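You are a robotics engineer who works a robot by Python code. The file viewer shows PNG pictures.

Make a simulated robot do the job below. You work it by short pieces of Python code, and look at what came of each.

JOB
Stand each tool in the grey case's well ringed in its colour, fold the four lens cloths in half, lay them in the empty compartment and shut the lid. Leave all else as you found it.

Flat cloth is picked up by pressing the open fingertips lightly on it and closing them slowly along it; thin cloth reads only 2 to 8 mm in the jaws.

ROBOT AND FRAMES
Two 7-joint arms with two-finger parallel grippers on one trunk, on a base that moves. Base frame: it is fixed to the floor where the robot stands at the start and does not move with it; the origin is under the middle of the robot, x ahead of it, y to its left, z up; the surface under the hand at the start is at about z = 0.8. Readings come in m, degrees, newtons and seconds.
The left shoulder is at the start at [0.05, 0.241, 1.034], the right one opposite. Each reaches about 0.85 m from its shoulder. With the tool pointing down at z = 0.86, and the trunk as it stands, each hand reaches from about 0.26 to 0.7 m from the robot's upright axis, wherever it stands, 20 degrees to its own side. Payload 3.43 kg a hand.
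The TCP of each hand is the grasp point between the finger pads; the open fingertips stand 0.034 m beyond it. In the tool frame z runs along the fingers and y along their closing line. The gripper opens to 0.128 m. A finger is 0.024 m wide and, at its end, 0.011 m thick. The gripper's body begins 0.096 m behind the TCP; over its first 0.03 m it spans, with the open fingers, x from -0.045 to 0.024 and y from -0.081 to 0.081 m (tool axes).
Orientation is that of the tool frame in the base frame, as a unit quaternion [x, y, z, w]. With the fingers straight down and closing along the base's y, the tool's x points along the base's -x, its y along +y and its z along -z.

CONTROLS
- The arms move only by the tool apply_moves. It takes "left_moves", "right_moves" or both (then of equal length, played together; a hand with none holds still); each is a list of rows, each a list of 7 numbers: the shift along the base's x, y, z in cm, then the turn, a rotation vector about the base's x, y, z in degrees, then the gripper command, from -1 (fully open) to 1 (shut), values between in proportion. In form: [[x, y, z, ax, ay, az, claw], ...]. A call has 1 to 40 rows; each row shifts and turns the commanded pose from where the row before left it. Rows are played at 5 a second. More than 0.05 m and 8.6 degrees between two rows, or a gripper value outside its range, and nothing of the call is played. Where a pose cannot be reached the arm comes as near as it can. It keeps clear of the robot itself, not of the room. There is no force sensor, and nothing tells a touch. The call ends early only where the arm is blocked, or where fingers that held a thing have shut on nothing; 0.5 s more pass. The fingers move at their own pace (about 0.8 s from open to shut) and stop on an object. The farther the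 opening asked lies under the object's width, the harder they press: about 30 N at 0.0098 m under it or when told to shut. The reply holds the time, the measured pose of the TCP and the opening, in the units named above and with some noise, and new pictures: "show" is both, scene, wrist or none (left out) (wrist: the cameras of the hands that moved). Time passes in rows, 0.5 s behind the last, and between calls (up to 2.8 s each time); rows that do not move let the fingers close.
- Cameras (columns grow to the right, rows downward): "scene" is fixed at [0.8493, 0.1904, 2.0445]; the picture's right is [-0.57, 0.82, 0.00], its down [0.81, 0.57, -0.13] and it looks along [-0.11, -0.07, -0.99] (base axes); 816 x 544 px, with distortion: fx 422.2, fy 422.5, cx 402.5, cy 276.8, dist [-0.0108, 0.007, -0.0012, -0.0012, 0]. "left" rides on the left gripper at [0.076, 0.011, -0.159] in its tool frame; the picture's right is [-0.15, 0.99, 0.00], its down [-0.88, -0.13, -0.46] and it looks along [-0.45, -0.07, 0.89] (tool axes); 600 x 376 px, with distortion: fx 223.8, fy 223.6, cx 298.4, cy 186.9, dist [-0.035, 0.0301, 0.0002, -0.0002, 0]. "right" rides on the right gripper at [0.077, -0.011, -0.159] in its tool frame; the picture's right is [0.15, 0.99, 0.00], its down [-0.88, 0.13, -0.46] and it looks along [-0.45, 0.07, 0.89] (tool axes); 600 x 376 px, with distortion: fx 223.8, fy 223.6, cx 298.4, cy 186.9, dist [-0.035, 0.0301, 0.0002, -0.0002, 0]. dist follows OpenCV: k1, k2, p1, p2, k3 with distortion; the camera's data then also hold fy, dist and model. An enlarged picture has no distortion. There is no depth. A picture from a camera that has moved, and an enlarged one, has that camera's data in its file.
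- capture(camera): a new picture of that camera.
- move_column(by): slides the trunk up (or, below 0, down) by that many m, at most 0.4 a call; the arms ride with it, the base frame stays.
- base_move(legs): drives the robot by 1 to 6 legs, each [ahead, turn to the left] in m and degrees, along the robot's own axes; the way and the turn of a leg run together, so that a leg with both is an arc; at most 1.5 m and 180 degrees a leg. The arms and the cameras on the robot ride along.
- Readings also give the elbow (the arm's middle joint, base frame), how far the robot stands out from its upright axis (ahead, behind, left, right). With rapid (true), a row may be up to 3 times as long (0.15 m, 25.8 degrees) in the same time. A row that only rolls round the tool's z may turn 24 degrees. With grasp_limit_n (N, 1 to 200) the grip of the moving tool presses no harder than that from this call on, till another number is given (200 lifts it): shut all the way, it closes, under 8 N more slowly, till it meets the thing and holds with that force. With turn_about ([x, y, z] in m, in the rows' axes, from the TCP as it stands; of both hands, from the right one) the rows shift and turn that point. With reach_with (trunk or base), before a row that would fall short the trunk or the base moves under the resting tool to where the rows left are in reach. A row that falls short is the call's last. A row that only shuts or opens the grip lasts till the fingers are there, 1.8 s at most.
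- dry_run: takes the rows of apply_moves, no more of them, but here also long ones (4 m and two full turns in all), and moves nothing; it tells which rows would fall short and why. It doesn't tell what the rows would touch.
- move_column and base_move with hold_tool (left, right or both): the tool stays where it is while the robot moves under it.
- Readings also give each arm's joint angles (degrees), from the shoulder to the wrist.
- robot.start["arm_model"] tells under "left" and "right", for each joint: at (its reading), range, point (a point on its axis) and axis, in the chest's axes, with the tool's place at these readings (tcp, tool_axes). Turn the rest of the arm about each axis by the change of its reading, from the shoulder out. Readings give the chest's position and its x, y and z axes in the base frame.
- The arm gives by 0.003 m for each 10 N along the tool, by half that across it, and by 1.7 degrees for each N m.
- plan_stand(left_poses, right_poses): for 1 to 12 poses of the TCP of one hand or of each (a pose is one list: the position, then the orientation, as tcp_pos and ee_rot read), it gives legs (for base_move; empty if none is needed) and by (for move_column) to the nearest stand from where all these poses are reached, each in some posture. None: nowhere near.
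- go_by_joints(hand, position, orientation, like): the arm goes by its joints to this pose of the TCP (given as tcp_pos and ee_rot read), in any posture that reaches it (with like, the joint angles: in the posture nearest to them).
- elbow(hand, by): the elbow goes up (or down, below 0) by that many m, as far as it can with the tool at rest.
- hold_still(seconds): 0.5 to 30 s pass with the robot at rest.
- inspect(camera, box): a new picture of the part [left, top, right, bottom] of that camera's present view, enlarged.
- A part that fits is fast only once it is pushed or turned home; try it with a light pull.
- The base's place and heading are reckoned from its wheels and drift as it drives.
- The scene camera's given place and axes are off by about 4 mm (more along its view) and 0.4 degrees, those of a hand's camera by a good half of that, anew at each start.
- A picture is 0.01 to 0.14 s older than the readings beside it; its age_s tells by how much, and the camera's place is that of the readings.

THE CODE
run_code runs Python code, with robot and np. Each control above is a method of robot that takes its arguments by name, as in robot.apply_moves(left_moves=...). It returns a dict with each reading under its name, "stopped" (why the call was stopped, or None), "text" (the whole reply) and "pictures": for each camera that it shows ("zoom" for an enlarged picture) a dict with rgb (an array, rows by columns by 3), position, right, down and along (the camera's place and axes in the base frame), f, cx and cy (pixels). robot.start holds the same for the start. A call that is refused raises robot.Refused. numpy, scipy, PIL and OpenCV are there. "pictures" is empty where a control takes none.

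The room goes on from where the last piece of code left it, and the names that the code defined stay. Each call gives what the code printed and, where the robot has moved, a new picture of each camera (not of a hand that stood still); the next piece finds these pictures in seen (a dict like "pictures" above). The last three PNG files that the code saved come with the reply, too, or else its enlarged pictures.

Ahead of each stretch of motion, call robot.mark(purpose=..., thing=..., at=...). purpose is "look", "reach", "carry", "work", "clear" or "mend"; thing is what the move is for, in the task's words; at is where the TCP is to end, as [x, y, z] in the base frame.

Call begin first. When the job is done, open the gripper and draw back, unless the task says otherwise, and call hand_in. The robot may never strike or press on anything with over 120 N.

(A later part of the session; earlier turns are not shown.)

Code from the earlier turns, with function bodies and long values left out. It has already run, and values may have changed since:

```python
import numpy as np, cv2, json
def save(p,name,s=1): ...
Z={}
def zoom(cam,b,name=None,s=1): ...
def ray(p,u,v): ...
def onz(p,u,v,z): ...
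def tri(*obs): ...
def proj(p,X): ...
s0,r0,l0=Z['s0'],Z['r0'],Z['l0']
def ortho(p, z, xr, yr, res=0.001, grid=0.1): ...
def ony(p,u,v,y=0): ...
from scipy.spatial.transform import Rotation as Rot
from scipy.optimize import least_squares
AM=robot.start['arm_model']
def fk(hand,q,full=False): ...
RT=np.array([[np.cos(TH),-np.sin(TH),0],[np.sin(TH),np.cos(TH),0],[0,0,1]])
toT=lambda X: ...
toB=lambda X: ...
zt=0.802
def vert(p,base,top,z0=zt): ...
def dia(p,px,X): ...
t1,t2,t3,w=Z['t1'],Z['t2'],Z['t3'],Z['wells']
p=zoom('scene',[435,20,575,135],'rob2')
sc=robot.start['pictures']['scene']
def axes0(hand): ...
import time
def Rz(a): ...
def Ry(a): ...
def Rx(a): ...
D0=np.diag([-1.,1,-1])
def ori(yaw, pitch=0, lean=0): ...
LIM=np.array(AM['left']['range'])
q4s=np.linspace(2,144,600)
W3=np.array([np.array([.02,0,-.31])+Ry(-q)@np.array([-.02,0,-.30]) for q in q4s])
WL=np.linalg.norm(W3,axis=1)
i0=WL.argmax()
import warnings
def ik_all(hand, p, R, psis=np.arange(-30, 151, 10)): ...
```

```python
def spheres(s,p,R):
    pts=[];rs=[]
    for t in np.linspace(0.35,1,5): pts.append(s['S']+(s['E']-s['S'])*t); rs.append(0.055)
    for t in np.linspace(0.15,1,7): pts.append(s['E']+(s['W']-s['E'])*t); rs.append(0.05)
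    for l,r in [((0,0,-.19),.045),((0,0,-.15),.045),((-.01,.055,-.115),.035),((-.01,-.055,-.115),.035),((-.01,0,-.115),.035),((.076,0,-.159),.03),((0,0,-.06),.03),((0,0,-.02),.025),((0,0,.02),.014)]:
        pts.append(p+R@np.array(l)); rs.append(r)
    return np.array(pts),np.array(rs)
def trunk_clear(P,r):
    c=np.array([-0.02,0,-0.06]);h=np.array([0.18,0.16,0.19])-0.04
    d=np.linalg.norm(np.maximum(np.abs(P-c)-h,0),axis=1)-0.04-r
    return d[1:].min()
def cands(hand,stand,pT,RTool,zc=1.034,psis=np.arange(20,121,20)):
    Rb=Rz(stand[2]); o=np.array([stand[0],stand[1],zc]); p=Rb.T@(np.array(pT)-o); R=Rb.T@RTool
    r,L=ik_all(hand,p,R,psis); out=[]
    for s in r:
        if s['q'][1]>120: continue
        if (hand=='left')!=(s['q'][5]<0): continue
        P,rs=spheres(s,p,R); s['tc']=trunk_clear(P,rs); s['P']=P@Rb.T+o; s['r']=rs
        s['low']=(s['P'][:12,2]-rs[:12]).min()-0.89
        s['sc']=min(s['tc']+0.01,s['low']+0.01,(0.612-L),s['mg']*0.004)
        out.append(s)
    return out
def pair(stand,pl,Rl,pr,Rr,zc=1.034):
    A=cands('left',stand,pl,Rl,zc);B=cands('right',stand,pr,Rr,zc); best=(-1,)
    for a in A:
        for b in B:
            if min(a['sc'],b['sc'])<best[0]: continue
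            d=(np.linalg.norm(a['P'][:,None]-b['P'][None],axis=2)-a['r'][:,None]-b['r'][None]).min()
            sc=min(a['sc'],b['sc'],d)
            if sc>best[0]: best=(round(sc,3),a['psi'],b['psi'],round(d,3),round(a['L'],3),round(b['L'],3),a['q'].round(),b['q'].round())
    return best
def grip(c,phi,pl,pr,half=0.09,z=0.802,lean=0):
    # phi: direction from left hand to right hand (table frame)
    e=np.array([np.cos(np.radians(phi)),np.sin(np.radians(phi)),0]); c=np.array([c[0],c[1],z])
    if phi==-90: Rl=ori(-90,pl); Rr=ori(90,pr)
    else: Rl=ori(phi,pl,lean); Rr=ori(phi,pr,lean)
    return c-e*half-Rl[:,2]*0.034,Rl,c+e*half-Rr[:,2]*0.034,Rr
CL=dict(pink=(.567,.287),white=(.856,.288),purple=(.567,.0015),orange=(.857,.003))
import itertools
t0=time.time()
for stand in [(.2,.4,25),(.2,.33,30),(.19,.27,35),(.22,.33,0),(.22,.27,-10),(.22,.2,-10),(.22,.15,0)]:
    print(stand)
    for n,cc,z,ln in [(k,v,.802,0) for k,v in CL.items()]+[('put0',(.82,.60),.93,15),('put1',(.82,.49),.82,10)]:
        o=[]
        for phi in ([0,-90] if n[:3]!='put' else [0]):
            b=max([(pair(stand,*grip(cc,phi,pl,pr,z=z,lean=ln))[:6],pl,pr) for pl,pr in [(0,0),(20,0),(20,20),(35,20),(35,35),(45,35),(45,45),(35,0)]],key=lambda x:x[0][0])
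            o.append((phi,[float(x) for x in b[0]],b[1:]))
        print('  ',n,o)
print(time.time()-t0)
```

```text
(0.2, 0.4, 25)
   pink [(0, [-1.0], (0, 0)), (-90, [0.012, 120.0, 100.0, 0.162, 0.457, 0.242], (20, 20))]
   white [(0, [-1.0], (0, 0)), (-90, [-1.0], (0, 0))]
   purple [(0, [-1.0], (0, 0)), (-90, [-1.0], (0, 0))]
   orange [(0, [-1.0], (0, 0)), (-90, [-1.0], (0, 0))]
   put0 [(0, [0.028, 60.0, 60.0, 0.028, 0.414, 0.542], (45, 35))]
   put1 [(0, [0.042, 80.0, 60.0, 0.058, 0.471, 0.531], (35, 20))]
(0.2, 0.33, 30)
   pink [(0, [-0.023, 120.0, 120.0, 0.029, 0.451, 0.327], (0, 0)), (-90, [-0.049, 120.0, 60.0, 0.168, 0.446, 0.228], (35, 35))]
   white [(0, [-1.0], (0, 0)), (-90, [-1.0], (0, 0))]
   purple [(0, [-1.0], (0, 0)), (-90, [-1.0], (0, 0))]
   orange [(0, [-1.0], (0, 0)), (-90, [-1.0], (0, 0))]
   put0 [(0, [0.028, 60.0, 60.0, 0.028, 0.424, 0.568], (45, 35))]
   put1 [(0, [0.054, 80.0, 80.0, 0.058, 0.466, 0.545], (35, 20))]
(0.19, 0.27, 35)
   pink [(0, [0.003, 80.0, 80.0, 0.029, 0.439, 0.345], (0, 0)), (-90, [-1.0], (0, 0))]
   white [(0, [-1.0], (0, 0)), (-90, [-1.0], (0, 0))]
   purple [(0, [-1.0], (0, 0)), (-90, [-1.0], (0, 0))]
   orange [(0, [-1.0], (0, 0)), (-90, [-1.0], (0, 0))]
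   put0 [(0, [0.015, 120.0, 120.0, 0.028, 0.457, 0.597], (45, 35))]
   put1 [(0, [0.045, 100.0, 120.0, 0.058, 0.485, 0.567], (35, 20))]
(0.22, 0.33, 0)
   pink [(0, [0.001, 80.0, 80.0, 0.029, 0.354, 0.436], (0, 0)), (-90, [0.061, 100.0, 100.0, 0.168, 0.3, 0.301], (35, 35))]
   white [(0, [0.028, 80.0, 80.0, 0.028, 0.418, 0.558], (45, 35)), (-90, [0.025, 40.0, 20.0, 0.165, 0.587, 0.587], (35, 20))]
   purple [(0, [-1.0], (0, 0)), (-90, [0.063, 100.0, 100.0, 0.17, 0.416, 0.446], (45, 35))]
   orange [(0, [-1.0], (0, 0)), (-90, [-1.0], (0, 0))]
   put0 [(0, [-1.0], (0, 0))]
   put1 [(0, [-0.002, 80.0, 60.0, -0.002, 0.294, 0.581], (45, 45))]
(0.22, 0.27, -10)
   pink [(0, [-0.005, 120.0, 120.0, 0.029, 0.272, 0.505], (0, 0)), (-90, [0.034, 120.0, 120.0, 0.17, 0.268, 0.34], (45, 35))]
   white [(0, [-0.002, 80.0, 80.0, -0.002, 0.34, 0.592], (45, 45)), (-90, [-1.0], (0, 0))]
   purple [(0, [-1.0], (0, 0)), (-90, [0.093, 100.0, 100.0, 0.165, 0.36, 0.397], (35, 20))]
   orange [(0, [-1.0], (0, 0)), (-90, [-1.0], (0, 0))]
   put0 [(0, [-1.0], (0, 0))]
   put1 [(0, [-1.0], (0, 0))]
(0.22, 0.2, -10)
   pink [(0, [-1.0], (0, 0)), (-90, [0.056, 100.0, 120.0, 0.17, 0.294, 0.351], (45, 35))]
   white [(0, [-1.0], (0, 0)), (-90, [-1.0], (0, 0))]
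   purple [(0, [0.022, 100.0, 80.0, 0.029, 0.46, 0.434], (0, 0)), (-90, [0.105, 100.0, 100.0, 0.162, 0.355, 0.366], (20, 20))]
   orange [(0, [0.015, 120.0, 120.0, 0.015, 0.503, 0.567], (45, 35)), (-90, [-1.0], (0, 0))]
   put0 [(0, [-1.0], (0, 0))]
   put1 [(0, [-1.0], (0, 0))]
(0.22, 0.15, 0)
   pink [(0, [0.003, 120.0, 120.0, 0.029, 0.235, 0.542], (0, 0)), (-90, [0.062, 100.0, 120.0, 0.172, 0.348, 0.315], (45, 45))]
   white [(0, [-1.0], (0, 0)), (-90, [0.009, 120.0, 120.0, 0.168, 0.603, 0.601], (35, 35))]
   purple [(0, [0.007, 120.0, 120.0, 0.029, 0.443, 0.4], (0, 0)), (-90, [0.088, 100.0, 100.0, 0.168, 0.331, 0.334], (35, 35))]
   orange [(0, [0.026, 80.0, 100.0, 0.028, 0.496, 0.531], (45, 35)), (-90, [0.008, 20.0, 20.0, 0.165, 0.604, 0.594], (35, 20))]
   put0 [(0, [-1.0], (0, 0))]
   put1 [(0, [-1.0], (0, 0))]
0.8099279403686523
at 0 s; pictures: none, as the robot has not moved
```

```python
def grip(c,mode,pl,pr,half=0.09,z=0.802,lean=0):
    c=np.array([c[0],c[1],z])
    if mode=='V': e=np.array([0,-1,0]); Rl=ori(-90,pl); Rr=ori(90,pr)
    elif mode=='R': e=np.array([1,0,0]); Rl=ori(0,pl,lean); Rr=ori(0,pr,lean)
    else: e=np.array([-1,0,0]); Rl=ori(0,pl,lean); Rr=ori(0,pr,lean)
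    return c-e*half-Rl[:,2]*0.034,Rl,c+e*half-Rr[:,2]*0.034,Rr
def umax(h): 
    a=np.radians(abs(h)); return 0.416-0.035-(0.093*np.cos(a)+0.085*np.sin(a)+0.06)
PP=[(0,0),(20,0),(20,20),(35,20),(35,35),(45,35),(35,0),(30,10),(10,-10)]
def bestg(stand,cc,mode,z=.802,ln=0,zc=1.034):
    pp=PP if mode!='R' else [(b,a) for a,b in PP]
    if mode=='V': pp=PP+[(b,a) for a,b in PP]
    return max([(pair(stand,*grip(cc,mode,pl,pr,z=z,lean=ln),zc=zc),pl,pr) for pl,pr in pp],key=lambda x:x[0][0])
t0=time.time()
hs=[-30,-20,-10,0,10,20,30,40]
for n,cc,z,ln,modes in [('put0',(.82,.60),.93,10,'RL'),('put1',(.82,.49),.82,10,'RL'),('white',CL['white'],.802,0,'VRL'),('orange',CL['orange'],.802,0,'VRL')]:
    for m in modes:
        print(n,m,hs)
        for v0 in np.arange(0.0,0.65,0.08):
            row=[bestg((umax(h),v0,h),cc,m,z,ln)[0][0] for h in hs]
            if max(row)>0: print('  %.2f'%v0,' '.join('%6.3f'%x if x>-1 else '   -  ' for x in row))
print(time.time()-t0)
```

```text
put0 R [-30, -20, -10, 0, 10, 20, 30, 40]
  0.24    -      -      -      -      -      -      -    0.002
  0.32    -      -      -      -      -   -0.016  0.012  0.015
  0.40    -      -      -      -    0.006  0.012  0.020  0.012
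  0.48    -      -      -    0.012  0.012  0.020  0.012  0.005
  0.56    -      -    0.004  0.012  0.020  0.012  0.002    -  
  0.64    -   -0.026  0.009  0.012  0.012 -0.004    -      -  
put0 L [-30, -20, -10, 0, 10, 20, 30, 40]
  0.40    -      -      -    0.012 -0.010 -0.036    -      -  
  0.48    -      -    0.012  0.012 -0.003 -0.034    -      -  
  0.56  0.001  0.016  0.012  0.009 -0.013    -      -      -  
  0.64  0.012  0.012  0.012 -0.002    -      -      -      -  
put1 R [-30, -20, -10, 0, 10, 20, 30, 40]
  0.16    -      -      -      -      -      -   -0.016  0.012
  0.24    -      -      -      -      -    0.012  0.012  0.020
  0.32    -      -      -   -0.016  0.012  0.020  0.020  0.012
  0.40    -      -   -0.016  0.012  0.020  0.020  0.012    -  
  0.48    -      -    0.012  0.017  0.020  0.012    -      -  
  0.56    -   -0.022  0.012  0.013  0.012    -      -      -  
  0.64 -0.058 -0.028  0.006  0.007    -      -      -      -  
put1 L [-30, -20, -10, 0, 10, 20, 30, 40]
  0.32    -      -    0.005  0.012  0.012 -0.025    -      -  
  0.40    -    0.012  0.020  0.013  0.012 -0.023    -      -  
  0.48  0.012  0.020  0.020  0.012  0.001    -      -      -  
  0.56  0.020  0.020  0.012  0.009    -      -      -      -  
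  0.64  0.019  0.012 -0.016    -      -      -      -      -  
white V [-30, -20, -10, 0, 10, 20, 30, 40]
  0.16    -      -      -    0.021    -      -      -      -  
  0.24    -      -      -    0.032    -      -      -      -  
  0.32    -      -      -    0.033    -      -      -      -  
  0.40    -      -      -    0.024    -      -      -      -  
  0.48    -      -      -    0.004    -      -      -      -  
white R [-30, -20, -10, 0, 10, 20, 30, 40]
  0.00    -      -      -      -      -      -      -    0.012
  0.08    -      -      -      -      -   -0.016  0.012  0.012
  0.16    -      -      -      -    0.009  0.012  0.020  0.012
  0.24    -      -      -    0.012  0.012  0.020  0.012    -  
  0.32    -      -   -0.016  0.012  0.012  0.012    -      -  
  0.40    -   -0.042 -0.007  0.012  0.010    -      -      -  
  0.48    -   -0.047 -0.019  0.001    -      -      -      -  
white L [-30, -20, -10, 0, 10, 20, 30, 40]
  0.16    -      -    0.000  0.012 -0.009 -0.042    -      -  
  0.24    -    0.008  0.012  0.012 -0.012    -      -      -  
  0.32  0.010  0.020  0.012  0.012    -      -      -      -  
  0.40  0.016  0.012  0.012 -0.016    -      -      -      -  
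  0.48  0.012  0.003    -      -      -      -      -      -  
orange V [-30, -20, -10, 0, 10, 20, 30, 40]
  0.00    -      -      -    0.033    -      -      -      -  
  0.08    -      -      -    0.028    -      -      -      -  
  0.16    -      -      -    0.013    -      -      -      -  
orange R [-30, -20, -10, 0, 10, 20, 30, 40]
  0.00    -      -   -0.017  0.012  0.012  0.012    -      -  
  0.08    -      -   -0.009  0.012  0.012    -      -      -  
  0.16    -   -0.044 -0.013  0.012    -      -      -      -  
orange L [-30, -20, -10, 0, 10, 20, 30, 40]
  0.00    -    0.012  0.012  0.012 -0.017    -      -      -  
  0.08  0.012  0.017  0.012  0.007    -      -      -      -  
  0.16  0.012  0.012 -0.016    -      -      -      -      -  
  0.24  0.010    -      -      -      -      -      -      -  
8.213920593261719
at 0 s; pictures: none, as the robot has not moved
```

```python
def bright(p,g=0.6,k=1.3): return np.clip((p['rgb']/255.)**g*255*k,0,255).astype(np.uint8)
acc=[]
for i in range(6):
    p=zoom('left',[130,110,430,250]); acc.append(p['rgb'].astype(float))
p['rgb']=np.mean(acc,0).astype(np.uint8); Z['l2']=p
save(bright(p,0.9,2.0),'l2.png',1.6)
p=zoom('right',[250,60,520,250]); Z['r2']=p; save(bright(p,0.9,2.2),'r2.png',1.6)
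for v in (-0.093,0.603,0.752):
    print(v,proj(Z['l2'],toB([[.47,v,0],[.47,v,.4]]))*1.6,proj(Z['r2'],toB([[.47,v,0],[.47,v,.4]]))*1.6)
```

```text
-0.093 [[275.399   58.9858]
 [167.6762  98.9117]] [[136.7217  68.8432]
 [108.8778  79.1026]]
0.603 [[657.0362 156.0081]
 [700.8918 229.1077]] [[444.8818 266.3678]
 [526.4052 342.3528]]
0.752 [[733.0604 175.3355]
 [804.189  254.33  ]] [[501.7769 302.8364]
 [599.4366 388.3989]]
at 0 s; pictures: l2.png, r2.png
```

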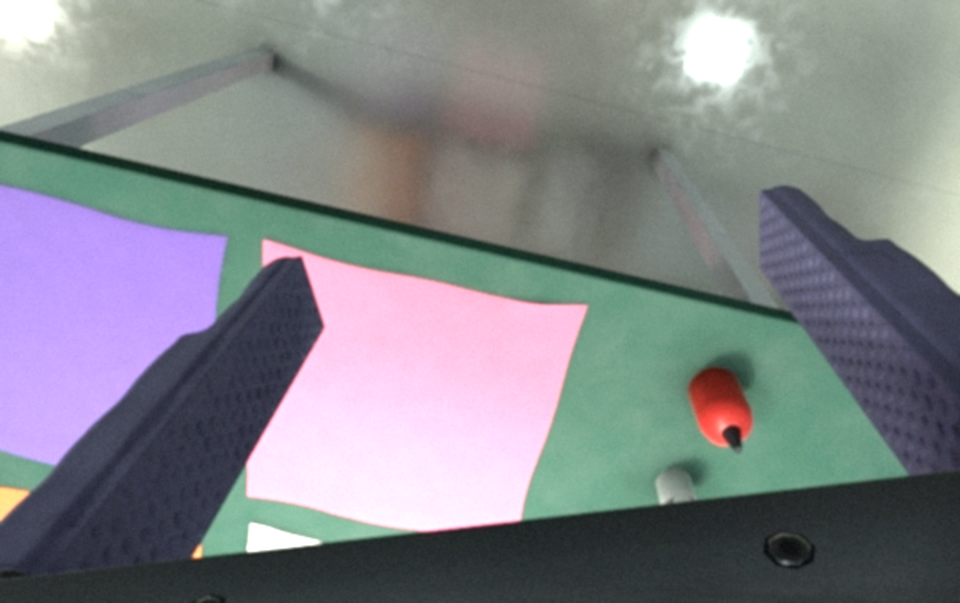

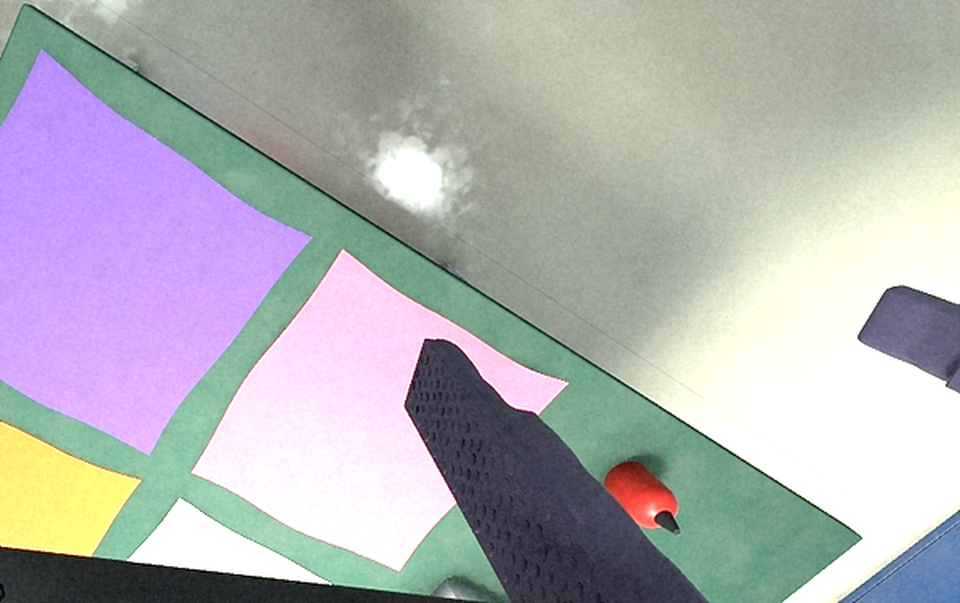

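```python
TOOL=dict(blue=(1.0437,.3099),teal=(1.0058,.3753),green=(1.0248,-.0496),yellow=(1.018,.0248),red=(.4861,.532),white=(.5867,.5318))
WELL=dict(white=(.7223,.6722),yellow=(.7222,.7388),red=(.8119,.6727),teal=(.8117,.7393),green=(.9012,.6734),blue=(.901,.7398))
def show(stand,xy,z,yaw,pitch,hand='right'):
    R=ori(yaw,pitch); p=np.array([*xy,z])-R[:,2]*0.02
    c=cands(hand,stand,p,R,psis=np.arange(40,141,20))
    return ' | '.join('psi%d sc%.3f q%s'%(s['psi'],s['sc'],s['q'].round().astype(int).tolist()) for s in c if s['psi'] in(60,100))+(' L%.3f'%c[0]['L'] if c else 'none')
st=(0.2,0.38,27)
for n,yp,yw,pt in [('blue',8,40,48),('teal',14,45,48),('green',-15,40,45),('yellow',-10,45,45),('red',50,45,22),('white',50,45,22)]:
    print(n,'pick',show(st,TOOL[n],.86,yp,pt)); print(n,'well',show(st,WELL[n],.865,yw,pt)); print(n,'hov ',show(st,WELL[n],.93,yw,pt))
for uv in [(800,212),(775,219),(625,25),(255,28),(816,460),(700,543)]: print(toT(onz(sc,*uv,0)))
```

```text
blue pick psi60 sc0.013 q[64, 46, -46, 74, -143, 69, -142] | psi100 sc0.101 q[99, 52, -106, 74, -121, 50, -124] L0.510
blue well psi60 sc0.024 q[81, -3, -62, 39, -140, 57, -151] | psi100 sc0.024 q[94, -1, -99, 39, -108, 46, -141] L0.588
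blue hov  psi60 sc0.020 q[87, -4, -60, 37, -137, 61, -154] | psi100 sc0.020 q[99, -2, -97, 37, -103, 51, -146] L0.592
teal pick psi60 sc0.006 q[64, 43, -48, 82, -144, 72, -140] | psi100 sc0.101 q[99, 49, -105, 82, -123, 52, -119] L0.488
teal well psi60 sc0.023 q[74, 4, -63, 68, -145, 69, -140] | psi100 sc0.074 q[96, 8, -99, 68, -120, 52, -123] L0.528
teal hov  psi60 sc0.059 q[81, 3, -60, 67, -141, 74, -143] | psi100 sc0.072 q[102, 8, -96, 67, -113, 56, -128] L0.532
green pick psi60 sc0.027 q[40, 70, -15, 67, -134, 66, -154] | psi100 sc0.068 q[123, 79, -130, 67, -108, 47, -141] | psi100 sc0.034 q[-57, 101, 50, 67, -108, 47, -141] L0.531
green well psi60 sc0.039 q[77, 10, -60, 59, -138, 66, -149] | psi100 sc0.061 q[96, 13, -100, 59, -110, 50, -137] L0.551
green hov  psi60 sc0.056 q[84, 9, -59, 57, -134, 71, -152] | psi100 sc0.056 q[102, 13, -98, 57, -104, 54, -141] L0.556
yellow pick psi60 sc0.016 q[39, 68, -16, 77, -136, 70, -150] | psi100 sc0.070 q[123, 77, -130, 77, -113, 49, -133] | psi100 sc0.035 q[-57, 103, 50, 77, -113, 49, -133] L0.503
yellow well psi60 sc0.013 q[72, 2, -65, 82, -147, 82, -131] | psi100 sc0.071 q[98, 6, -98, 82, -123, 63, -111] L0.487
yellow hov  psi60 sc0.049 q[79, 1, -61, 80, -143, 87, -133] | psi100 sc0.069 q[103, 6, -93, 80, -116, 67, -116] L0.492
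red pick psi100 sc0.017 q[105, 17, -87, 132, -96, 87, -87] L0.287
red well psi60 sc0.037 q[85, 0, -60, 47, -124, 88, -158] | psi100 sc0.037 q[100, 3, -97, 47, -88, 72, -153] L0.575
red hov  psi60 sc0.026 q[93, -3, -57, 40, -122, 92, -161] | psi100 sc0.026 q[106, 0, -95, 40, -84, 78, -157] L0.586
white pick psi60 sc0.006 q[70, 21, -57, 123, -116, 113, -118] | psi100 sc0.084 q[106, 30, -93, 123, -96, 79, -108] L0.326
white well psi60 sc0.054 q[80, 3, -60, 72, -125, 97, -141] | psi100 sc0.073 q[102, 8, -96, 72, -93, 75, -133] L0.518
white hov  psi60 sc0.053 q[87, 1, -57, 67, -122, 102, -142] | psi100 sc0.068 q[108, 7, -92, 67, -89, 80, -137] L0.531
[-1.2892  1.0725  0.    ]
[-1.1607  1.0328  0.    ]
[-1.1574 -0.2261  0.    ]
[ 0.5114 -1.2667  0.    ]
[-0.5914  2.0344  0.    ]
[0.0841 2.0293 0.    ]
at 0 s; pictures: none, as the robot has not moved
```

```python
def simlegs(st,legs):
    u,v,h=st; h=np.radians(h)
    for d,t in legs:
        t=np.radians(t); ch=d*(np.sinc(t/2/np.pi)); u+=ch*np.cos(h+t/2); v+=ch*np.sin(h+t/2); h+=t
    return np.array([u,v,np.degrees(h)])
s_0=np.array([*toT([-0.0011,-0.0022,0])[:2],22.4]); goal=np.array([0.197,0.38,27])
f=lambda x:(simlegs(s_0,[[0.07,x[0]],[x[1],0],[0.07,x[2]]])-goal)*[1,1,0.01]
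x=least_squares(f,[40,.3,-36]).x; legs=[[0.07,float(x[0])],[float(x[1]),0],[0.07,float(x[2])]]; print(legs)
robot.mark(purpose='reach',thing='blue tool',at=toB([0.636,0.445,1.21]).tolist())
r=robot.base_move(legs=legs); print(r['text']); last=r
```

```text
[[0.07, 47.29120236042985], [0.30109624474367513, 0], [0.07, -42.6912023604293]]
clock: 6.3
left_tcp_pos: [0.6969, 0.5021, 1.1449]
left_ee_rot: [-0.042, 0.999, -0.001, 0.0]
left_opening: 0.1281
left_joint angles: [157.1, 29.1, -125.2, 81.2, 143.4, -105.2, 41.0]
left_elbow: [0.459, 0.661, 1.286]
right_tcp_pos: [0.7503, 0.1656, 1.2113]
right_ee_rot: [-0.041, 0.999, 0.001, 0.0]
right_opening: 0.1281
right_joint angles: [153.7, 11.3, -125.7, 53.7, -30.7, 115.2, -144.3]
right_elbow: [0.542, 0.002, 1.304]
trunk travel left (down, up): [-0.205, 0.196]
robot x, y, heading: [0.3201, 0.2708, 4.8]
stands out: [0.46, 0.28, 0.45, 0.36]
chest position: [0.3225, 0.2705, 1.0339]
chest axes: [[0.9965, 0.0838, -0.0001], [-0.0838, 0.9965, 0.0002], [0.0001, -0.0001, 1.0]]
at 6 s; pictures: scene, right, left
```

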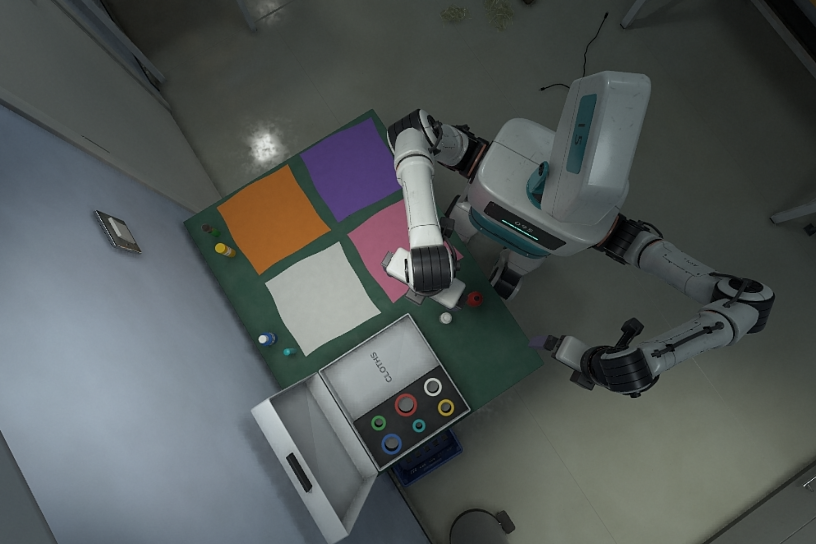

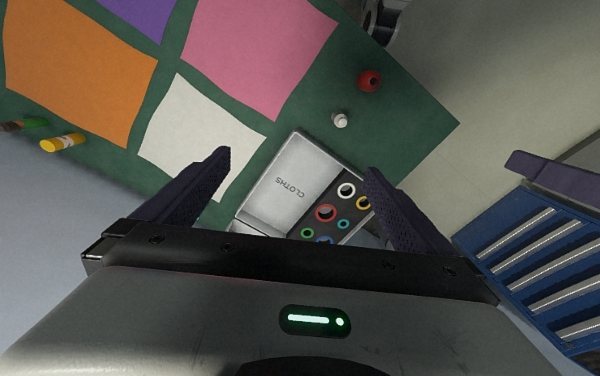

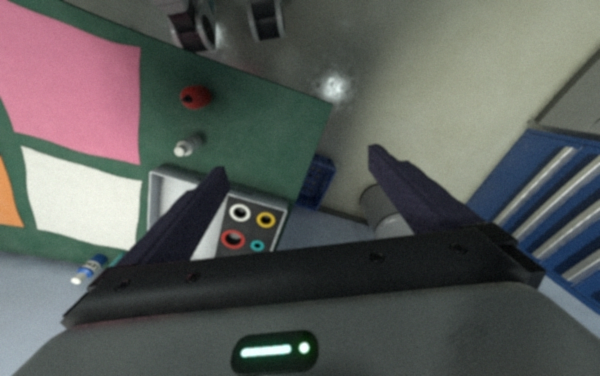

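```python
from scipy.ndimage import map_coordinates, gaussian_filter, gaussian_filter1d
def onzN(p,uv,z):
    uv=np.atleast_2d(uv); d=np.array(p['along'])+((uv[:,:1]-p['cx'])/p['f'])*np.array(p['right'])+((uv[:,1:]-p['cy'])/p['f'])*np.array(p['down'])
    return np.array(p['position'])+d*((z-p['position'][2])/d[:,2])[:,None]
def samp(img,uv): return np.stack([map_coordinates(img[...,k],[uv[...,1],uv[...,0]],order=1,mode='nearest') for k in range(3)],-1)
def edges(p,uv,n,rng,sig=0.8):
    img=gaussian_filter(p['rgb'].astype(float),(sig,sig,0)); ts=np.arange(-rng-2,rng+2.01,0.25)
    pr=samp(img,uv[:,None]+ts[None,:,None]*n[:,None]); g=np.linalg.norm(gaussian_filter1d(pr,2,axis=1,order=1),axis=2); g[:,:8]=0; g[:,-8:]=0
    k=g.argmax(1); out=[]
    for i,kk in enumerate(k):
        a,b,c=g[i,kk-1],g[i,kk],g[i,min(kk+1,len(ts)-1)]; out.append(ts[kk]+0.25*0.5*(a-c)/(a-2*b+c-1e-9))
    t=np.array(out); e=uv+t[:,None]*n
    return e,g.max(1),samp(img,e-2.5*n),samp(img,e+2.5*n),(k>9)&(k<len(ts)-10)
def dirs(p,uv):
    uv=np.atleast_2d(uv); return np.concatenate([(uv-[p['cx'],p['cy']])/p['f'],np.ones((len(uv),1))],1)
CUR=[] # name, plane, dirs, tangent dirs, inside colour, outside colour
RING={}
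for n,c,do in [('white',(517,91),96),('yellow',(588,203),88),('red',(371.5,188),118),('teal',(442,301),68),('green',(225,286),77),('blue',(295,400),108)]:
    a=np.radians(np.arange(0,360,10)); N=np.stack([np.cos(a),np.sin(a)],1)
    e,g,ci,co,ok=edges(w,np.array(c)+N*do/2,N,4); X=onzN(w,e,0.84)
    f=least_squares(lambda x:np.linalg.norm(X[:,:2]-x[:2],axis=1)-x[2],[*X[:,:2].mean(0),0.02],loss='soft_l1',f_scale=2e-4)
    print(n,toT([*f.x[:2],0])[:2],f.x[2],np.abs(f.fun).max())
    Xc=np.concatenate([f.x[:2]+N*f.x[2],np.full((36,1),0.84)],1); Xt=Xc+0.001*np.concatenate([N,np.zeros((36,1))],1)
    RING[n]=dirs(w,proj(w,[*f.x[:2],0.84]))[0]
    CUR.append(dict(n='ring_'+n,pl=1,d=dirs(w,proj(w,Xc)),dn=dirs(w,proj(w,Xt)),ci=np.median(ci,0),co=np.median(co,0)))
img=cv2.GaussianBlur(s0['rgb'],(0,0),1).astype(float)
for n,c in CL.items():
    u=proj(s0,toB([*c,zt]))[0].astype(int); col=img[u[1]-5:u[1]+5,u[0]-5:u[0]+5].mean((0,1))
    ch=img/img.sum(2,keepdims=True); m=((np.linalg.norm(ch-col/col.sum(),axis=2)<0.06)&(img.sum(2)>0.6*col.sum())).astype(np.uint8)
    k,lab=cv2.connectedComponents(m); m=(lab==lab[u[1],u[0]]).astype(np.uint8)
    C=max(cv2.findContours(m,cv2.RETR_EXTERNAL,cv2.CHAIN_APPROX_NONE)[0],key=len)[:,0].astype(float)
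    Cs=gaussian_filter1d(C,3,axis=0,mode='wrap'); T=np.gradient(Cs,axis=0); T/=np.linalg.norm(T,axis=1)[:,None]; N=np.stack([-T[:,1],T[:,0]],1); N*=np.sign(((Cs-u)*N).sum(1))[:,None]
    keep=(np.roll(T,6,0)*np.roll(T,-6,0)).sum(1)>0.93; idx=np.where(keep)[0][::6]
    e,g,ci,co,ok=edges(s0,Cs[idx],N[idx],3)
    CUR.append(dict(n='cloth_'+n,pl=0,d=dirs(s0,e[ok]),dn=dirs(s0,e[ok]+N[idx][ok]),ci=np.median(ci,0),co=np.median(co,0))); print(n,ok.sum())
a=zoom('right',[210,40,420,250],'a1'); b=zoom('right',[0,0,300,210],'a2'); c_=zoom('left',[100,60,340,270],'a3')
print(a['f'],b['f'],c_['f'])
```

```text
white [0.7226 0.6721] 0.02470464014389991 7.078842319740292e-05
yellow [0.7223 0.7386] 0.022202605995989524 9.899107001534041e-05
red [0.8121 0.6725] 0.030199539047340598 9.746837045923606e-05
teal [0.8118 0.739 ] 0.01723924735305832 8.001705976530549e-05
green [0.9015 0.6729] 0.019747774819996098 6.113783592960262e-05
blue [0.9012 0.7394] 0.027205504968708844 8.582941286274307e-05
pink 78
white 84
purple 78
orange 77
397.0 397.0 397.7
at 6 s; pictures: a1.png, a2.png, a3.png
```

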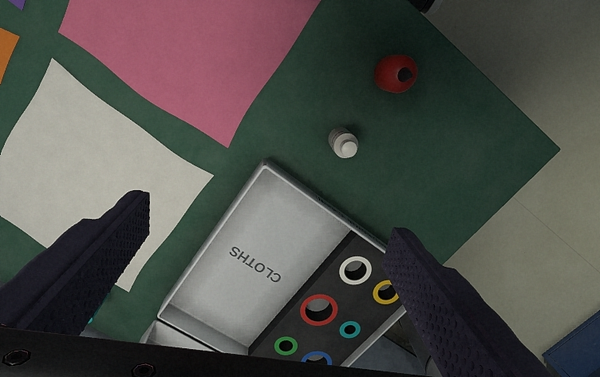

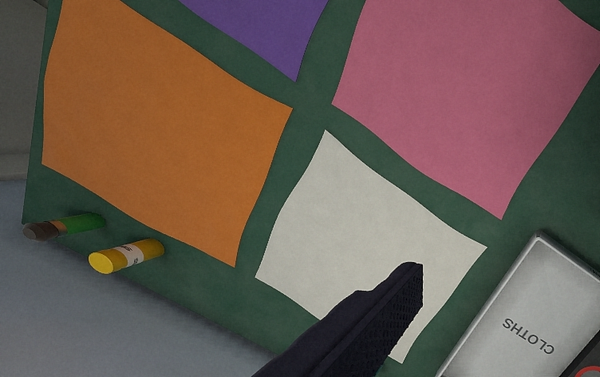

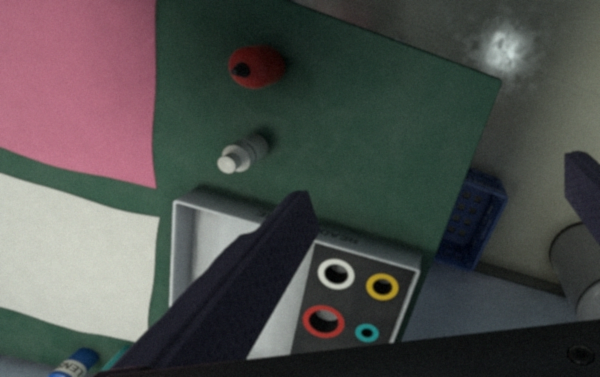

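```python
SC0=np.array(s0['position']); SR0=np.stack([s0['right'],s0['down'],s0['along']],1); SR0=Rot.from_matrix(SR0).as_matrix()
VIEWS=[]; PAR=dict(scene=np.zeros(6),z=np.array([0.802,0.84]),left=np.zeros(6),right=np.zeros(6),st1=np.zeros(3))
STAND=1
def addview(p,cam,stand=None,pid=None):
    stand=STAND if stand is None else stand
    pid=pid or 'p%s%.1f'%(cam[0],last['clock'])
    PAR.setdefault(pid,np.zeros(6)); VIEWS.append(dict(p=p,cam=cam,st=stand,pid=pid,m=None)); return VIEWS[-1]
def rv(x): return cv2.Rodrigues(np.array(x,float))[0]
def scene_pose(P): return SC0+P['scene'][:3],rv(P['scene'][3:])@SR0
def st_tf(P,k):
    # reported frame k -> world ; rotation about the point (0.8,0.2)
    if k==0: return np.eye(3),np.zeros(3)
    x=P['st%d'%k]; R=rv([0,0,x[2]]); c=np.array([.8,.2,0]); return R,c-R@c+[x[0],x[1],0]
def view_pose(P,v):
    p=v['p']; R=np.stack([p['right'],p['down'],p['along']],1); m=P[v['cam']]+P[v['pid']]
    o=np.array(p['position'])+R@m[:3]; R=R@rv(m[3:]); Rs,ts=st_tf(P,v['st']); return Rs@o+ts,Rs@R
def sc_pts(P,d,z):
    o,R=scene_pose(P); D=d@R.T; return o+D*((z-o[2])/D[:,2])[:,None]
def vproj(P,v,X):
    o,R=view_pose(P,v); c=(np.atleast_2d(X)-o)@R; p=v['p']; return c[:,:2]/c[:,2:]*p['f']+[p['cx'],p['cy']],c[:,2]
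def chroma(c): c=np.asarray(c,float)+8; return c/c.sum(-1,keepdims=True)
def match(v,rng_m):
    p=v['p']; H,W=p['rgb'].shape[:2]; out=[]
    for cu in CUR:
        if cu.get('off') and not (v['m'] is not None and cu['n'] in v['names']): continue
        z=PAR['z'][cu['pl']]; uv,dp=vproj(PAR,v,sc_pts(PAR,cu['d'],z))
        X=sc_pts(PAR,cu['d'],z); Nn=sc_pts(PAR,cu['dn'],z)-X; T=np.stack([-Nn[:,1],Nn[:,0],0*Nn[:,0]],1)
        t=vproj(PAR,v,X+T)[0]-uv; t/=np.linalg.norm(t,axis=1)[:,None]; n=np.stack([-t[:,1],t[:,0]],1); n*=np.sign(((vproj(PAR,v,X+Nn)[0]-uv)*n).sum(1))[:,None]
        ok=(dp>0.05)&(uv[:,0]>8)&(uv[:,0]<W-8)&(uv[:,1]>8)&(uv[:,1]<H-8)
        if ok.sum()<4: continue
        rm=min(rng_m,0.0025) if cu['pl']==1 else rng_m
        if cu['pl']==1 and rng_m>0.005: continue
        rng=max(2,int(rm*p['f']/np.median(dp[ok])))
        e,g,ci,co,k=edges(p,uv[ok],n[ok],rng)
        k&=(np.linalg.norm(chroma(ci)-chroma(cu['ci']),axis=1)<0.12)&(np.linalg.norm(chroma(co)-chroma(cu['co']),axis=1)<(0.08 if cu['pl']==0 else 0.1))&(g>0.6)&(ci.sum(1)>co.sum(1))
        if k.sum()>3: out.append((cu['pl'],cu['d'][ok][k],e[k],n[ok][k],cu['n']))
    v['names']=[o[4] for o in out]
    v['m']=None if not out else (np.concatenate([np.full(len(o[1]),o[0]) for o in out]),*[np.concatenate([o[i] for o in out]) for i in (1,2,3)])
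def vres(P,v):
    pl,d,e,n=v['m']; uv,dp=vproj(P,v,sc_pts(P,d,P['z'][pl])); return ((uv-e)*n).sum(1)*dp/v['p']['f']
def sig(k):
    if k=='scene': return np.array([.004,.004,.008,.007,.007,.007])
    if k in('left','right'): return np.array([.0022]*3+[.004]*3)
    if k[:2]=='st': return np.array([.02,.02,.03])
    return np.array([.0004]*3+[.0008]*3)
EXTRA=[]
def solve(keys=None,views=None):
    keys=keys or list(PAR); sz=np.cumsum([0]+[len(PAR[k]) for k in keys]); views=views or VIEWS
    def un(x):
        P=dict(PAR); P.update({k:x[sz[i]:sz[i+1]] for i,k in enumerate(keys)}); return P
    def f(x):
        P=un(x); r=[]
        for v in views:
            if v['m'] is None: continue
            e=vres(P,v)/0.0004; r.append(np.sign(e)*np.sqrt(np.log1p(e*e))*0.6)
        for k in keys:
            if k!='z': r.append(P[k]/sig(k))
        for ex in EXTRA: r.append(ex(P))
        return np.concatenate(r)
    s=least_squares(f,np.concatenate([PAR[k] for k in keys]),x_scale=0.001,max_nfev=40); PAR.update(un(s.x))
    C=np.sqrt(np.diag(np.linalg.pinv(s.jac.T@s.jac))); return {k:C[sz[i]:sz[i+1]] for i,k in enumerate(keys)}
def report(sd=None):
    for k in PAR:
        if k[0]!='p': print(k,(PAR[k]*1000).round(1),'' if not sd or k not in sd else (sd[k]*1000).round(1))
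    print([(v['pid'],len(v['m'][0]),round(float(np.median(np.abs(vres(PAR,v))))*1000,2)) for v in VIEWS if v['m'] is not None])
addview(r0,'right',0,'pr0');addview(l0,'left',0,'pl0');addview(Z['a1'],'right');addview(Z['a2'],'right');addview(Z['a3'],'left')
addview(zoom('right',[290,165,380,250]),'right');addview(zoom('left',[0,0,180,260]),'left');addview(zoom('left',[200,190,290,260]),'left')
for rm in (0.015,0.008,0.004,0.002):
    for v in VIEWS: match(v,rm)
    sd=solve()
report(sd)
```

```text
scene [ 0.3 -2.1 -7.3  4.3  3.9 -0.6] [2.8 2.1 3.9 0.8 0.9 2.5]
z [   806.1 -49213.4] [   3.3 6743.8]
left [ 0.   0.2  4.8 -1.1  2.4  0.6] [1.7 1.7 1.6 0.9 1.4 2.2]
right [ 1.3  0.1 -5.3  0.5  4.6 -1.6] [1.8 1.6 1.6 0.9 1.4 2.2]
st1 [-1.1  2.7  3.1] [1.9 1.8 1. ]
[('pr0', 191, 0.15), ('pl0', 135, 0.2), ('pr6.3', 99, 0.08), ('pr6.3', 206, 0.09), ('pl6.3', 94, 0.21), ('pl6.3', 184, 0.29)]
at 6 s; pictures: 029_zoom.png, 030_zoom.png, 031_zoom.png
```

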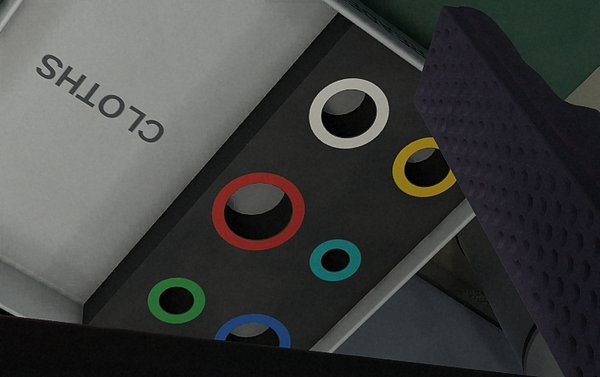

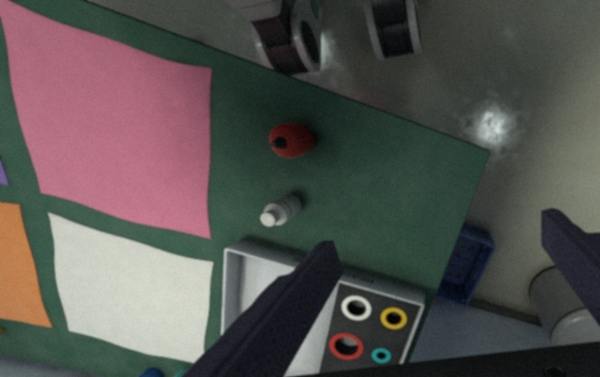

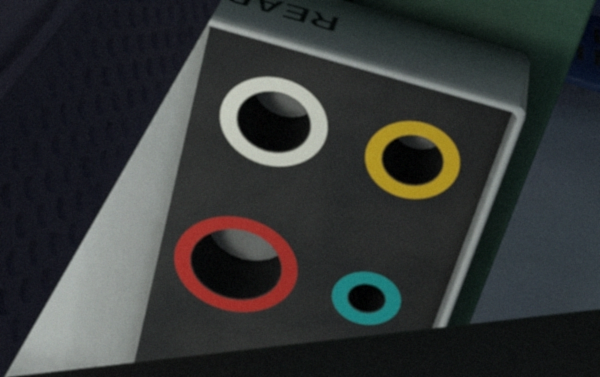

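```python
def vray(P,v,u_,v_):
    o,R=view_pose(P,v); d=R@dirs(v['p'],[u_,v_])[0]; return o,d/np.linalg.norm(d)
def sray(P,d):
    o,R=scene_pose(P); d=R@d; return o,d/np.linalg.norm(d)
def trir(rs):
    A=np.zeros((3,3));b=np.zeros(3)
    for o,d in rs: M=np.eye(3)-np.outer(d,d);A+=M;b+=M@o
    X=np.linalg.solve(A,b); return X,[round(float(np.linalg.norm(np.cross(X-o,d))),4) for o,d in rs]
for n,a_,b_ in [('white',(348.5,112.5),(273.5,121.5)),('red',(258,211),(236,264)),('teal',(335,260),(366,298))]:
    print(n,trir([sray(PAR,RING[n]),vray(PAR,VIEWS[5],*a_),vray(PAR,VIEWS[7],*b_)]))
PAR['z'][1]=trir([sray(PAR,RING['red']),vray(PAR,VIEWS[5],258,211),vray(PAR,VIEWS[7],236,264)])[0][2]
EXTRA.append(lambda P:(P['z']-[0.802,0.845])/0.03)
for rm in (0.004,0.002):
    for v in VIEWS: match(v,rm)
    sd=solve()
report(sd)
```

```text
white (array([0.919 , 0.348 , 0.8386]), [0.0007, 0.0005, 0.0005])
red (array([1.0015, 0.3144, 0.8384]), [0.0006, 0.0003, 0.0005])
teal (array([1.0265, 0.3755, 0.8391]), [0.0006, 0.0002, 0.0006])
scene [ -1.1  -1.6 -11.4   3.7   5.2  -0.1] [2.9 2.2 3.9 1.2 1.2 2.5]
z [807.6 840.5] [3.3 3.1]
left [-0.   1.4  4.8  1.9  1.7  0.7] [1.7 1.6 1.5 0.8 1.4 2.2]
right [ 1.4 -0.5 -5.3  0.8  5.8 -1.9] [1.8 1.6 1.6 0.9 1.4 2.2]
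st1 [-2.3  2.1  2.8] [1.8 1.8 1. ]
[('pr0', 187, 0.16), ('pl0', 144, 0.2), ('pr6.3', 289, 0.16), ('pr6.3', 210, 0.11), ('pl6.3', 231, 0.46), ('pr6.3', 188, 0.09), ('pl6.3', 322, 0.53), ('pl6.3', 144, 0.16)]
at 6 s; pictures: none, as the robot has not moved
```

```python
PAR['k_left']=np.zeros(3);PAR['k_right']=np.zeros(3);PAR['k_scene']=np.zeros(3)
def kfix(d,k): d=np.array(d,float); d[...,:2]=(d[...,:2]-k[1:])/(1+k[0]); return d
def sc_pts(P,d,z):
    o,R=scene_pose(P); D=kfix(d,P['k_scene'])@R.T; return o+D*((z-o[2])/D[:,2])[:,None]
def vproj(P,v,X):
    p=v['p']
    if v['cam']=='scene': o,R=scene_pose(P)
    else: o,R=view_pose(P,v)
    c=(np.atleast_2d(X)-o)@R; k=P['k_'+v['cam']]; return (c[:,:2]/c[:,2:]*(1+k[0])+k[1:])*p['f']+[p['cx'],p['cy']],c[:,2]
def vray(P,v,u_,v_):
    o,R=scene_pose(P) if v['cam']=='scene' else view_pose(P,v)
    d=R@kfix(dirs(v['p'],[u_,v_])[0],P['k_'+v['cam']]); return o,d/np.linalg.norm(d)
def sray(P,d):
    o,R=scene_pose(P); d=R@kfix(d,P['k_scene']); return o,d/np.linalg.norm(d)
_sig=sig
def sig(k): return np.array([.01,.005,.005]) if k[:2]=='k_' else _sig(k)
for rm in (0.003,0.002):
    for v in VIEWS: match(v,rm)
    sd=solve()
report(sd)
for k in PAR:
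    if k[0]=='p': print(k,PAR[k]*1000)
```

```text
scene [-5.  -3.2 -1.9  0.6  0.7  0.4] [3.5 3.3 6.7 1.6 2.  2.6]
z [805.5 838.6] [4.3 4. ]
left [ 1.   1.3  2.8 -0.3  0.7  0.7] [1.9 1.7 2.  2.3 1.5 2.3]
right [ 0.4  0.1 -2.3  4.4  3.1 -1.9] [2.  1.7 2.  2.2 1.6 2.3]
st1 [1.  5.6 3.8] [2.4 2.3 1. ]
k_left [-3.  -2.1  2.5] [4.5 2.3 2.5]
k_right [-12.5  -1.3  -3.1] [4.3 1.5 2.3]
k_scene [-3.3 -3.6 -4.6] [6.2 2.6 2.7]
[('pr0', 187, 0.13), ('pl0', 143, 0.2), ('pr6.3', 289, 0.14), ('pr6.3', 210, 0.11), ('pl6.3', 231, 0.43), ('pr6.3', 188, 0.1), ('pl6.3', 324, 0.49), ('pl6.3', 144, 0.16)]
pr0 [-0.0322 -0.0305  0.0349  0.0367 -0.1122  0.2773]
pl0 [ 0.0709  0.0298  0.0436 -0.2651  0.3409 -0.2416]
pr6.3 [ 0.047   0.034  -0.111   0.1388  0.2367 -0.3529]
pl6.3 [-0.037   0.012   0.0495  0.2536 -0.3152  0.2685]
at 6 s; pictures: none, as the robot has not moved
```

```python
from scipy.interpolate import PchipInterpolator
def W2R(pT,RTool=None):
    Rs,ts=st_tf(PAR,STAND); p=Rs.T@(toB(pT)-ts)
    return p if RTool is None else (p,Rs.T@RT@RTool)
def R2W(p,R=None):
    Rs,ts=st_tf(PAR,STAND); q=toT(Rs@np.array(p)+ts)
    return q if R is None else (q,RT.T@Rs@R)
def meas(hand,r=None):
    r=r or last; return np.array(r[hand+'_tcp_pos']),Rot.from_quat(r[hand+'_ee_rot']).as_matrix()
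CMD={h:[*meas(h),0.128] for h in('left','right')}
def cmdT(hand): return (*R2W(CMD[hand][0],CMD[hand][1]),CMD[hand][2])
def gcmd(o): return float(np.clip(1-2*o/0.128,-1,1))
def plan(paths,vmax=0.04,amax=7,vend=0.006,vstart=0.01,acc=0.012):
    # paths: hand -> list of (pos T, R T, opening); same number of waypoints per hand
    H=list(paths); WP={h:[tuple(CMD[h])]+[(*W2R(p,R),o) for p,R,o in paths[h]] for h in H}; n=len(WP[H[0]])
    def cost(a,b): return max(np.linalg.norm(a[0]-b[0]),np.degrees(Rot.from_matrix(b[1]@a[1].T).magnitude())/amax*vmax,1e-4)
    s=np.cumsum([0]+[max(cost(WP[h][i],WP[h][i+1]) for h in H) for i in range(n-1)]); ss=np.linspace(0,s[-1],400); F={}
    for h in H:
        R0=WP[h][0][1]; V=np.array([np.r_[p,Rot.from_matrix(R@R0.T).as_rotvec(),o] for p,R,o in WP[h]]); F[h]=PchipInterpolator(s,V)
    dl=np.max([np.maximum(np.linalg.norm(np.diff(F[h](ss)[:,:3],axis=0),axis=1),np.degrees(np.linalg.norm(np.diff(F[h](ss)[:,3:6],axis=0),axis=1))/amax*vmax) for h in H],0)+1e-9
    l=np.r_[0,np.cumsum(dl)]; lm=(l[1:]+l[:-1])/2
    v=np.minimum(vmax,np.minimum(np.sqrt(vstart**2+2*acc*lm),np.sqrt(vend**2+2*acc*(l[-1]-lm)*0.6))); t=np.r_[0,np.cumsum(dl/v)]
    N=int(np.ceil(t[-1])); sk=np.interp(np.linspace(0,t[-1],N+1),t,ss); rows={}; ends={}
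    for h in H:
        V=F[h](sk); Rr=Rot.from_rotvec(V[:,3:6]); dR=np.degrees((Rr[1:]*Rr[:-1].inv()).as_rotvec())
        rows[h+'_moves']=[[*map(float,np.diff(V[:,:3],axis=0)[i]*100),*map(float,dR[i]),gcmd(V[i+1,6])] for i in range(N)]; ends[h]=list(WP[h][-1])
    return rows,ends
def brief(r,hands):
    for h in hands:
        p,R=meas(h,r); e=(p-CMD[h][0])*1000; ea=np.degrees(Rot.from_matrix(R@CMD[h][1].T).as_rotvec())
        print(h,'T',R2W(p),'err mm',toT(e).round(1),'deg',toT(ea).round(2),'open',r[h+'_opening'],'elbow',R2W(r[h+'_elbow']).round(3),'q',r[h+'_joint angles'])
    print('t',r['clock'],'stopped',r['stopped'],'chest z',r['chest position'][2])
def dry(paths,**k):
    rows,ends=plan(paths,**k); print(len(next(iter(rows.values()))),'rows'); print(robot.dry_run(**rows)['text'])
def go(paths,purpose,thing,limit=None,extra=None,check=True,**k):
    global last
    rows,ends=plan(paths,**k); h=list(paths)[-1]
    if extra:
        for hh in paths:
            for o in extra: rows[hh+'_moves'].append([0]*6+[gcmd(o)]); ends[hh][2]=o
    robot.mark(purpose=purpose,thing=thing,at=ends[h][0].tolist())
    kw={} if limit is None else dict(grasp_limit_n=limit)
    r=robot.apply_moves(**rows,**kw); last=r
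    for hh in ends: CMD[hh]=ends[hh]
    print(len(rows[h+'_moves']),'rows'); brief(r,paths)
    if r['stopped']: print(r['text'])
    return r
def grip_only(hands,o,purpose,thing,limit=None,n=1):
    global last
    robot.mark(purpose=purpose,thing=thing,at=CMD[hands[-1]][0].tolist())
    kw={} if limit is None else dict(grasp_limit_n=limit)
    r=robot.apply_moves(**{h+'_moves':[[0]*6+[gcmd(o)]]*n for h in hands},**kw); last=r
    for h in hands: CMD[h][2]=o
    brief(r,hands); return r
def spt(p,uv,z): return toT(sc_pts(PAR,dirs(p,uv),z)[0])
ZT=PAR['z'][0]
B=spt(t2,(326,232),ZT); print(B)
R=ori(8,48); G=B+[0,0,0.058]-R[:,2]*0.02
pre=G-R[:,2]*0.075
print(cmdT('right'))
dry({'right':[(pre,R,0.06)]})
```

```text
[1.0382 0.3134 0.8055]
(array([0.6295, 0.4445, 1.2113]), array([[-0.8885, -0.4589, -0.0008],
       [-0.4589,  0.8885,  0.0018],
       [-0.0001,  0.002 , -1.    ]]), 0.128)
15 rows
every row is in reach
at 6 s; pictures: scene
```

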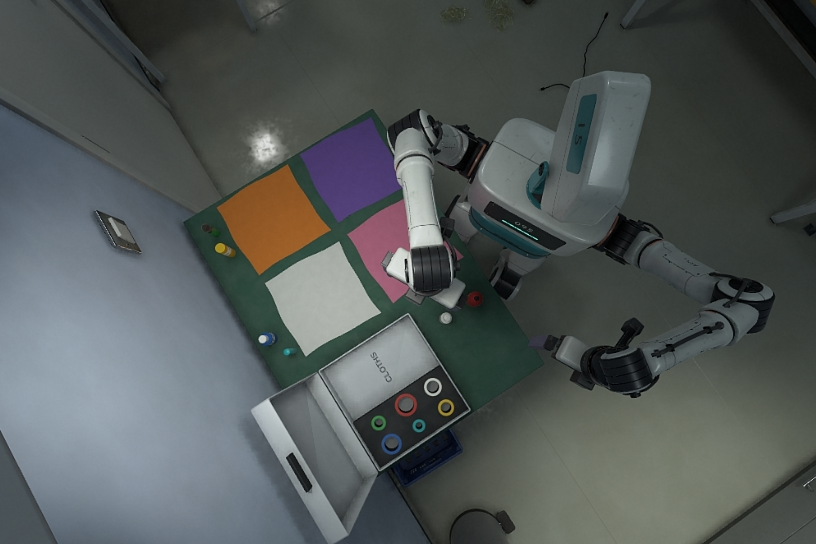

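```python
r=go({'right':[(pre,R,0.06)]},'reach','blue tool')
addview(zoom('right',[130,0,470,250],'h1',1.5),'right'); addview(zoom('right',[0,0,300,250]),'right'); addview(zoom('right',[300,0,600,250]),'right')
h2=zoom('right',[240,90,400,220],'h2',1.5)
for rm in (0.005,0.002):
    for v in VIEWS: match(v,rm)
    sd=solve()
report(sd)
```

```text
15 rows
right T [0.9684 0.3029 0.9266] err mm [ 0.1 -0.6 -0.5] deg [0.1  0.12 0.22] open 0.0605 elbow [0.611 0.044 1.123] q [122.1, 55.5, -126.1, 90.5, -115.2, 53.4, -115.0]
t 9.9 stopped None chest z 1.0329
scene [-3.8 -3.1 -0.8  1.   0.   1.4] [3.3 3.3 6.5 1.6 1.8 2. ]
z [802.2 835.6] [1.7 1.7]
left [ 1.7  1.2  3.  -0.8  1.  -0.2] [1.6 1.7 1.8 2.  1.3 1.8]
right [-0.8  0.9 -2.7  4.   3.7 -2.9] [1.7 1.6 1.6 2.  1.3 1.7]
st1 [2.5 7.8 3.8] [1.  1.4 1. ]
k_left [-2.7 -2.5  2.7] [3.6 2.2 2.2]
k_right [-12.   -0.8  -2.5] [3.7 1.4 2. ]
k_scene [-6.4 -3.3 -5.5] [5.4 2.5 2.5]
[('pr0', 187, 0.13), ('pl0', 143, 0.19), ('pr6.3', 289, 0.13), ('pr6.3', 210, 0.11), ('pl6.3', 231, 0.43), ('pr6.3', 188, 0.1), ('pl6.3', 324, 0.48), ('pl6.3', 144, 0.17), ('pr9.9', 29, 0.16), ('pr9.9', 20, 0.14), ('pr9.9', 26, 0.14)]
at 10 s; pictures: scene, right, h1.png, h2.png
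```

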